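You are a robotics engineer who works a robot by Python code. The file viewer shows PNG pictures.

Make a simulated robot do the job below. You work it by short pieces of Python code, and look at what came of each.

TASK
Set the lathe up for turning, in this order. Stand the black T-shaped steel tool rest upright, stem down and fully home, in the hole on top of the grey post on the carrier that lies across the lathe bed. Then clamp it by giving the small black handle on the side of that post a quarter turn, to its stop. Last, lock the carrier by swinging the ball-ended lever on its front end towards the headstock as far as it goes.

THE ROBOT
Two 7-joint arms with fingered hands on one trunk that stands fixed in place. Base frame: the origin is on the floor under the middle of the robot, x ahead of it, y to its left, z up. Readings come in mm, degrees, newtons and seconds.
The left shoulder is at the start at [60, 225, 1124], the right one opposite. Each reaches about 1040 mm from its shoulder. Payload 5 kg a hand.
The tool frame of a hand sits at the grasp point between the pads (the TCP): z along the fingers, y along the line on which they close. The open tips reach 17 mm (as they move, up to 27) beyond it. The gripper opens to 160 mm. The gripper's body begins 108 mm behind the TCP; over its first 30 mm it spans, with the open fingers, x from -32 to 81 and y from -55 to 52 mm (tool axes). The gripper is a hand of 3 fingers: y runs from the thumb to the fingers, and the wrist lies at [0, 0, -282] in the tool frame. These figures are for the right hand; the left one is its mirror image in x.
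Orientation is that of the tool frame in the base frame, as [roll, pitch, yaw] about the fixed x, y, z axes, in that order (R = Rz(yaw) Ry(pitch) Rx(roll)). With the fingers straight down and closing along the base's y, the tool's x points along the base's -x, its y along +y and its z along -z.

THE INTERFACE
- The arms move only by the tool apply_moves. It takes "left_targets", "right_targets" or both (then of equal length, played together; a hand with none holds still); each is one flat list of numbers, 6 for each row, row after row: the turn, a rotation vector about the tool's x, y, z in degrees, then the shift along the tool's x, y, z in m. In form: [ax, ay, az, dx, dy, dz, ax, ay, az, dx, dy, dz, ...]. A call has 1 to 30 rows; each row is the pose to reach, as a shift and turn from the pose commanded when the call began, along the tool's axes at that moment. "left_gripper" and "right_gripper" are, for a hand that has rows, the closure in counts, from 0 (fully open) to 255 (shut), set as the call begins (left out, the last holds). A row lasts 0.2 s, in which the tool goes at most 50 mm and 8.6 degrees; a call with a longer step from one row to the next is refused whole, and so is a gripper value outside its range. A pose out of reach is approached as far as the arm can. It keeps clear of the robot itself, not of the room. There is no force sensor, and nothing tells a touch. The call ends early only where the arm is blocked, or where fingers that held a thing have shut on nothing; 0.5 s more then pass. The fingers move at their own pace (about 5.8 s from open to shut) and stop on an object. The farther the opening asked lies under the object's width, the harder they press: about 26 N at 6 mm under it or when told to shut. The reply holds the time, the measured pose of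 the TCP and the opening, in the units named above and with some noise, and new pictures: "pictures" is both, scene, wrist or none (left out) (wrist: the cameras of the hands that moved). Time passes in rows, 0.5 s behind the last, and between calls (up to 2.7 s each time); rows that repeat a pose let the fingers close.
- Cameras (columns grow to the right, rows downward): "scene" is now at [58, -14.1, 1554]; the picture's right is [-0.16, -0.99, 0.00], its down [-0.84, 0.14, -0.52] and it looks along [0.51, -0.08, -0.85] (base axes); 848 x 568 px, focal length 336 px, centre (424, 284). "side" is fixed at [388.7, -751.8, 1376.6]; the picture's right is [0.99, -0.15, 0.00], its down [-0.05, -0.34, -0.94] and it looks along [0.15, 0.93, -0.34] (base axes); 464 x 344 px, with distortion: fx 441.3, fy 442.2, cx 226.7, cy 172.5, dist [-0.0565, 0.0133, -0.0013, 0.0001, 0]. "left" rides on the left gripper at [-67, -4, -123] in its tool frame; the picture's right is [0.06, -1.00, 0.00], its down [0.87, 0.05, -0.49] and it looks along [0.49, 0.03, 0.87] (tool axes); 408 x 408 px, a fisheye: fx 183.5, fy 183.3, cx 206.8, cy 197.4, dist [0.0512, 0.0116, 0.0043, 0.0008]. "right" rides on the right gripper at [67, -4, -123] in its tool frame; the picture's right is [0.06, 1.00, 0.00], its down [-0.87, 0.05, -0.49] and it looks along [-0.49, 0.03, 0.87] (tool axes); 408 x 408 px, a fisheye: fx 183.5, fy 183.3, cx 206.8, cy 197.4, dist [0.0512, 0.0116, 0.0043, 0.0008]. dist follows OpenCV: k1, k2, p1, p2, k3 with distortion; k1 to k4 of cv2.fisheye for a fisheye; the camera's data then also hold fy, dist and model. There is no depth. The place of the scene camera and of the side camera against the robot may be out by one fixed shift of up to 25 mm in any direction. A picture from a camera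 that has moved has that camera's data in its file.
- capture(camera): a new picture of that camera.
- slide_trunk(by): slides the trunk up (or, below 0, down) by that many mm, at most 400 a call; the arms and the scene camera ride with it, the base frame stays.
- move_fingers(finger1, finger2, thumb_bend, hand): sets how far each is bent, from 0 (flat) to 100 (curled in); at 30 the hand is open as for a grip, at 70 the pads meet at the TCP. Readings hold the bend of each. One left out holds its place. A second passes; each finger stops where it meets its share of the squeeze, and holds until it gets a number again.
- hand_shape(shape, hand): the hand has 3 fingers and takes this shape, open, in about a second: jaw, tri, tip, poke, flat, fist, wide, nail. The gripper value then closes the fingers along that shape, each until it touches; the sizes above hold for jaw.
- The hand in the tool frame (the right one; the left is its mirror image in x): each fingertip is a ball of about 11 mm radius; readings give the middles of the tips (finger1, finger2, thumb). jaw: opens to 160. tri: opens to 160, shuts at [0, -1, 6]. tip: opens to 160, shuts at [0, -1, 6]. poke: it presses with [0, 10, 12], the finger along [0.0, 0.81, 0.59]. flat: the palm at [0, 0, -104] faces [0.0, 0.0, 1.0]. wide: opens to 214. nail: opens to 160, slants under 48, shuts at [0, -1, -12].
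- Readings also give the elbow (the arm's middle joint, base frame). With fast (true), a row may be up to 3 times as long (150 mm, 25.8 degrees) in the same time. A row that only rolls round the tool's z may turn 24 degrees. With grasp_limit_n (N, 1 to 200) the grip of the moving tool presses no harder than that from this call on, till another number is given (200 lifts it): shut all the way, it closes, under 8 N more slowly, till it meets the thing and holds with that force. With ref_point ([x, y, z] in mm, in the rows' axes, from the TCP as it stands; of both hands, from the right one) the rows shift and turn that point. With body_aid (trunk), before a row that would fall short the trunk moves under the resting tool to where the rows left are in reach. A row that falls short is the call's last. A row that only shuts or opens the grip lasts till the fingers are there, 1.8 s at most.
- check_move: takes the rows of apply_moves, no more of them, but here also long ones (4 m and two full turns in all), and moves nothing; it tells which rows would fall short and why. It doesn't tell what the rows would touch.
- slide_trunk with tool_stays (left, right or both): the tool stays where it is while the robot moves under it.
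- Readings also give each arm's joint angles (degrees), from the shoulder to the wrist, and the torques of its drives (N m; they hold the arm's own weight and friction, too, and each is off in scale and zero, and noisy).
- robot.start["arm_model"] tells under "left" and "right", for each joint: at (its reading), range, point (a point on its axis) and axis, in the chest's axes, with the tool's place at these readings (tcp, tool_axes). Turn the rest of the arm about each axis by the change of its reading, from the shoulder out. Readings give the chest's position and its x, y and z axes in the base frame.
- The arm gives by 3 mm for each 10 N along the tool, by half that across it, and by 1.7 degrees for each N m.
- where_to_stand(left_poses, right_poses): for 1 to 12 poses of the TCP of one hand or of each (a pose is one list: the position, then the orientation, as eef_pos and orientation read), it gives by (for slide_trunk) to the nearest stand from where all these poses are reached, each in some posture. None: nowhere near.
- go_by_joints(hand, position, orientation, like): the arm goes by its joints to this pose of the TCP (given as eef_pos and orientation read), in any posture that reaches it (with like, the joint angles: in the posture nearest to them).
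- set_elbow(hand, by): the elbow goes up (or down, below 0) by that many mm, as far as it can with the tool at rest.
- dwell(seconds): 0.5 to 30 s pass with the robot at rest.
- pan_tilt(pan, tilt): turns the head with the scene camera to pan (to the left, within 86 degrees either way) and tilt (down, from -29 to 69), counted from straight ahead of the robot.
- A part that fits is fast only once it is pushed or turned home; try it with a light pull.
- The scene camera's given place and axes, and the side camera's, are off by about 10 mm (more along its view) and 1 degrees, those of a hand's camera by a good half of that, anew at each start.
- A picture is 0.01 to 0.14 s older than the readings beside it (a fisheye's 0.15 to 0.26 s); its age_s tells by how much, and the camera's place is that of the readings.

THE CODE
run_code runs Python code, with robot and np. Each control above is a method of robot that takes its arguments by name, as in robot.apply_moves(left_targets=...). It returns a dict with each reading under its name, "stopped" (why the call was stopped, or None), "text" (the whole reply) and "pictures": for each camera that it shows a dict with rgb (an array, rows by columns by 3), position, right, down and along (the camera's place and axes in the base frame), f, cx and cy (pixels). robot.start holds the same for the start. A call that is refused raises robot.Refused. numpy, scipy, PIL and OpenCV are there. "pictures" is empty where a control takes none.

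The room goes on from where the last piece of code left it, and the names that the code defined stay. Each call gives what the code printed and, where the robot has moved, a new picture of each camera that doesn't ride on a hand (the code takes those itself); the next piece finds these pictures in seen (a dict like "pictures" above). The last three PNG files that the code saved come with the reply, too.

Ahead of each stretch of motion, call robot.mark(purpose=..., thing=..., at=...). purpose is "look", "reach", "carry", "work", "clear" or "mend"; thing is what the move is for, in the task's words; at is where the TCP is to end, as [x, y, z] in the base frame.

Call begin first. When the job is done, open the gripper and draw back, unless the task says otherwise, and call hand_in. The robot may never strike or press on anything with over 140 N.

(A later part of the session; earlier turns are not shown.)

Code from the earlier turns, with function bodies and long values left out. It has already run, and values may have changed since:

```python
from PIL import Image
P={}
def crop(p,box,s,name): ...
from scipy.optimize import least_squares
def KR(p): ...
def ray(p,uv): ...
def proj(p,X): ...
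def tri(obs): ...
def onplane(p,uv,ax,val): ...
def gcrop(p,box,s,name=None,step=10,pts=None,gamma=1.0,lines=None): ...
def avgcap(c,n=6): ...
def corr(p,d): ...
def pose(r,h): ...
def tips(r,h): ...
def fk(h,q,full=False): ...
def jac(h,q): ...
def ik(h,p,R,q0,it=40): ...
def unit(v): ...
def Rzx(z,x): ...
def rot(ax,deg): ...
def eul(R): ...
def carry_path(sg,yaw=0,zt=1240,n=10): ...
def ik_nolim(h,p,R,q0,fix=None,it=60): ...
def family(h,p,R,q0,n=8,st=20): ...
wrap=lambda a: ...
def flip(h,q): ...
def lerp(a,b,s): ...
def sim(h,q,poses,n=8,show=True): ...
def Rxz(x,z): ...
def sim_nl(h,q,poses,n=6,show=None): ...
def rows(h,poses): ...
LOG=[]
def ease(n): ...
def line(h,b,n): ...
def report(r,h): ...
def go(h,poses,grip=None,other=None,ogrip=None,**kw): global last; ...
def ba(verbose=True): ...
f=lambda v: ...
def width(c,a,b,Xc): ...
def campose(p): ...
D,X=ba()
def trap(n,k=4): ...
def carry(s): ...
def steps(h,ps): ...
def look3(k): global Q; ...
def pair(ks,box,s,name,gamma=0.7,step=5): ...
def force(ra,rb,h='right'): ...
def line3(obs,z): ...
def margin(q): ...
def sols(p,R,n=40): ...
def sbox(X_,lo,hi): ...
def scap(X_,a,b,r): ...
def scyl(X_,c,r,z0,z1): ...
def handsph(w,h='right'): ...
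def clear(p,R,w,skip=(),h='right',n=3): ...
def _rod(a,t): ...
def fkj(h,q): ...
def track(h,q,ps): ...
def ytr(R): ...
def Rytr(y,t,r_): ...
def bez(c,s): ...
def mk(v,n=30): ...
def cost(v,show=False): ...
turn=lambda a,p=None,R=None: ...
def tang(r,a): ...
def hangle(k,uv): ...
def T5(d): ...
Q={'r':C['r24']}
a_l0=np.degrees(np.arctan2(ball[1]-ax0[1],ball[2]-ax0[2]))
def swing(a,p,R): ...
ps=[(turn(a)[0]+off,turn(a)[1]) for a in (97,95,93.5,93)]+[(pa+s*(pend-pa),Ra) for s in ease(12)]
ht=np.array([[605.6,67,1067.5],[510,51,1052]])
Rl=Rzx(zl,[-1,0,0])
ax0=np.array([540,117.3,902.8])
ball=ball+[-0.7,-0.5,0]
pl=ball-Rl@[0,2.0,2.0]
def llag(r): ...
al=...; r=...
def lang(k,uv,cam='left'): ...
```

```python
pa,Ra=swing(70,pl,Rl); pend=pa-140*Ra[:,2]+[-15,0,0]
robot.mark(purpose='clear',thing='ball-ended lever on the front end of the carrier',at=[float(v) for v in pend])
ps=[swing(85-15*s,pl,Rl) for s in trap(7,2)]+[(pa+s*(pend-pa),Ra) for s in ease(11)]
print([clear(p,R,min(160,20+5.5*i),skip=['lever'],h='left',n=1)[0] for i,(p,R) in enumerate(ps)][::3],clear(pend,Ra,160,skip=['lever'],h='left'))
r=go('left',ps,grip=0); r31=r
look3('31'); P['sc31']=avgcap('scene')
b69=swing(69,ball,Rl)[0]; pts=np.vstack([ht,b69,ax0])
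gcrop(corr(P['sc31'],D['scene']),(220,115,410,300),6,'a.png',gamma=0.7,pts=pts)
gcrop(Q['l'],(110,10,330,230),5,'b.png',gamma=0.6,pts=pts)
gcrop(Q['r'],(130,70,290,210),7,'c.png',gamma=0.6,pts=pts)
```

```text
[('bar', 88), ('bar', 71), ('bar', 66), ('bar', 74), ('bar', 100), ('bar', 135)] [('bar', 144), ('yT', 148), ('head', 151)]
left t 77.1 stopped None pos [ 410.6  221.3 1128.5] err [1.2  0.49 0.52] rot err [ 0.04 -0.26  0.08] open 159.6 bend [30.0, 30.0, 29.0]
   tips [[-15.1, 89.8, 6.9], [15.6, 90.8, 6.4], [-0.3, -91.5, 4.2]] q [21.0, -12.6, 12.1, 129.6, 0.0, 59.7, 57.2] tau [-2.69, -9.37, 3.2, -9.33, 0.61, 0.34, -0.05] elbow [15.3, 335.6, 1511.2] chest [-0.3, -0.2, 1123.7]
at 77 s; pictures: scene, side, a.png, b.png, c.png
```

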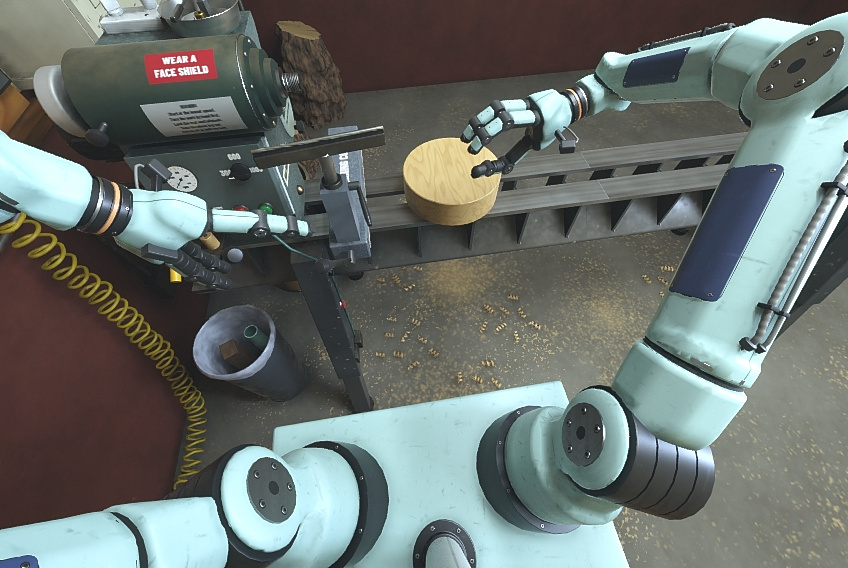

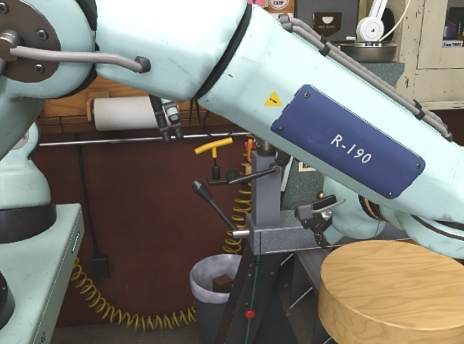

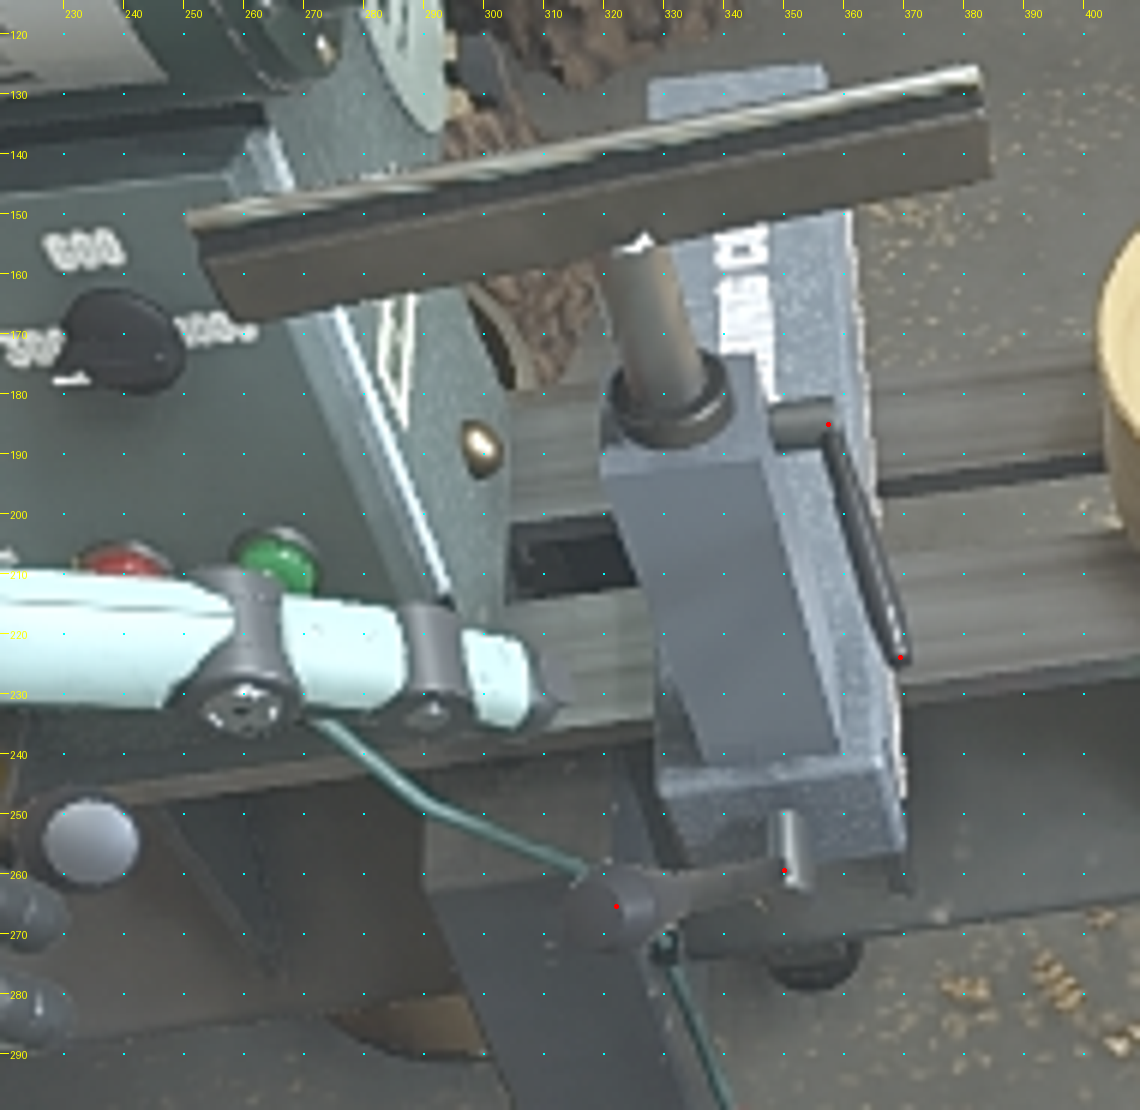

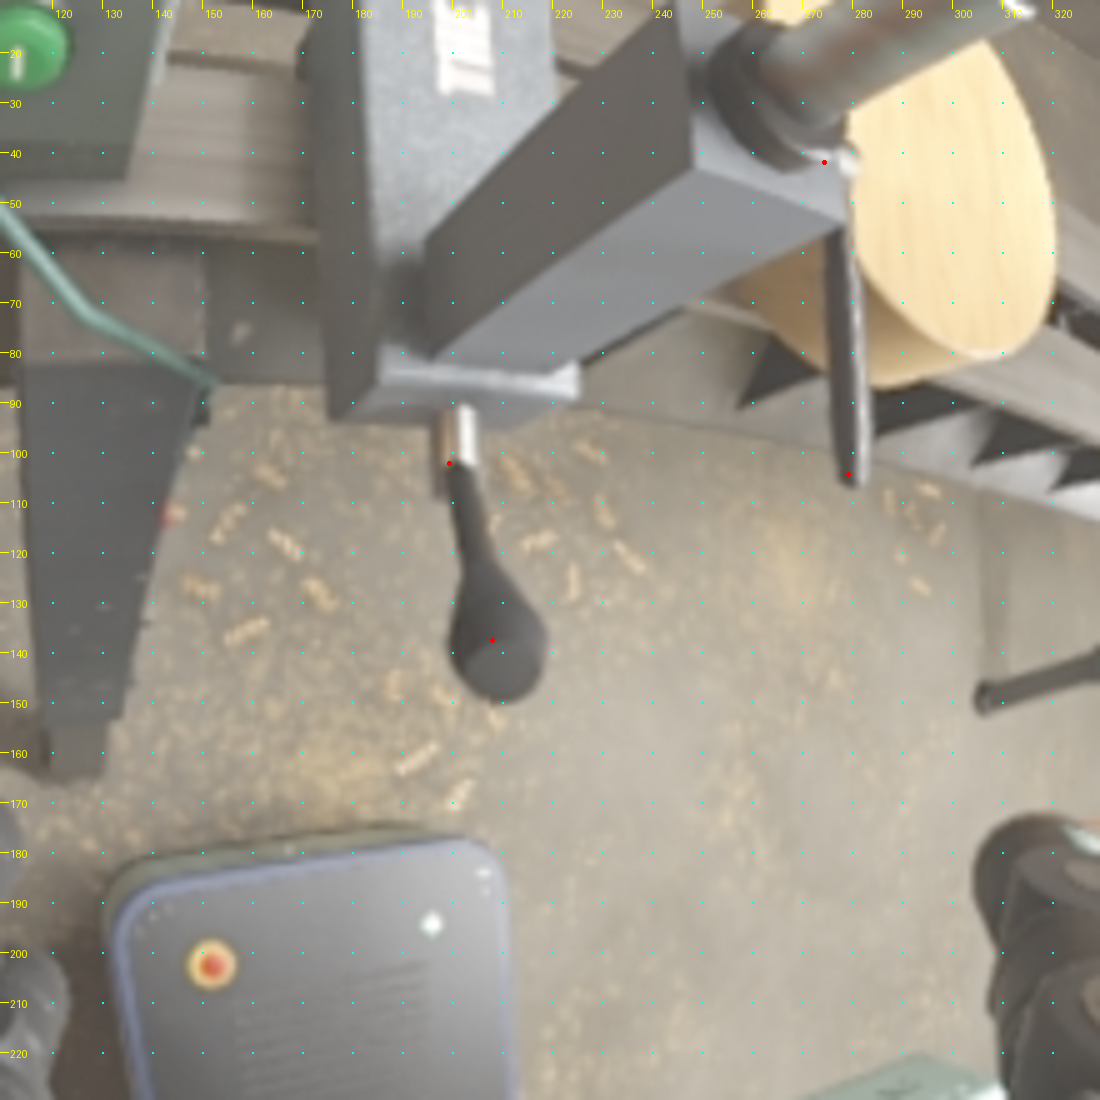

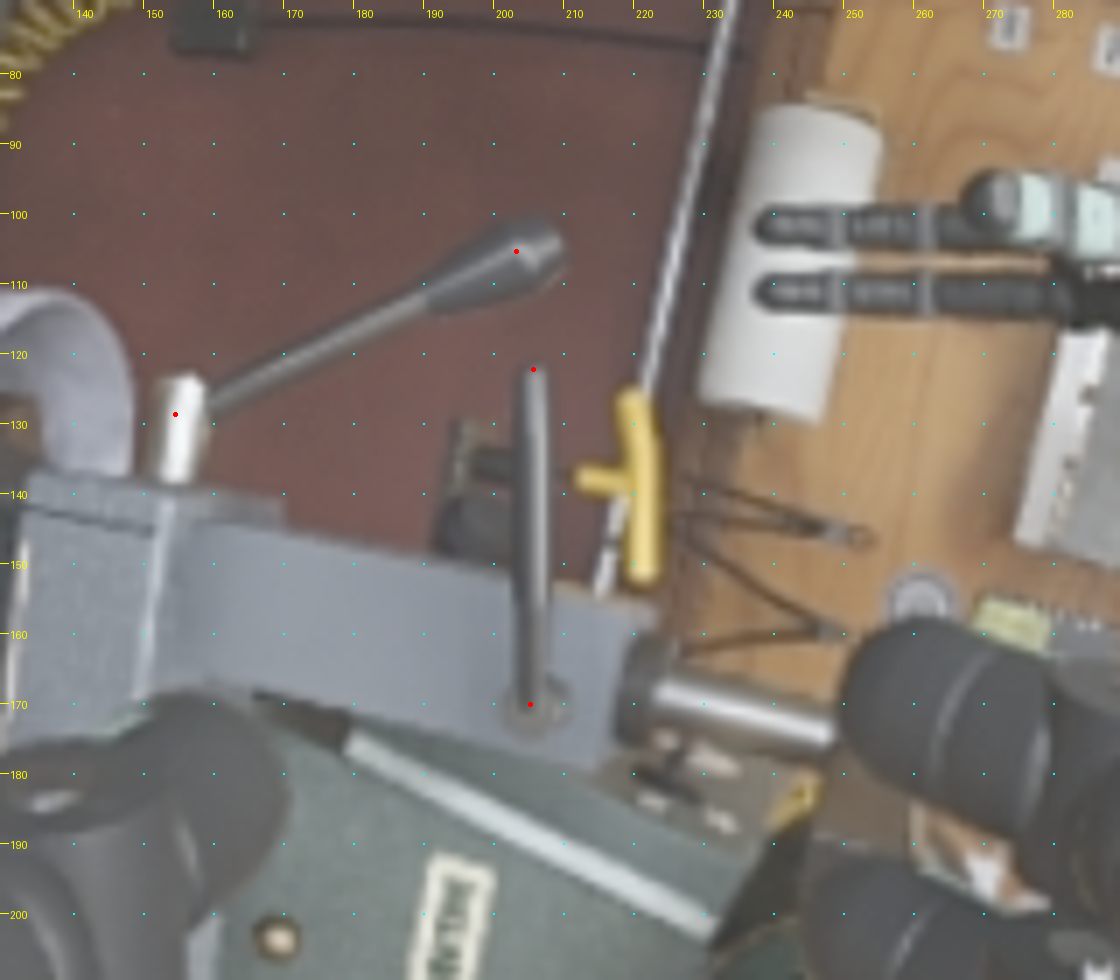

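Request:
hand_in()

```text
Handed in.
```

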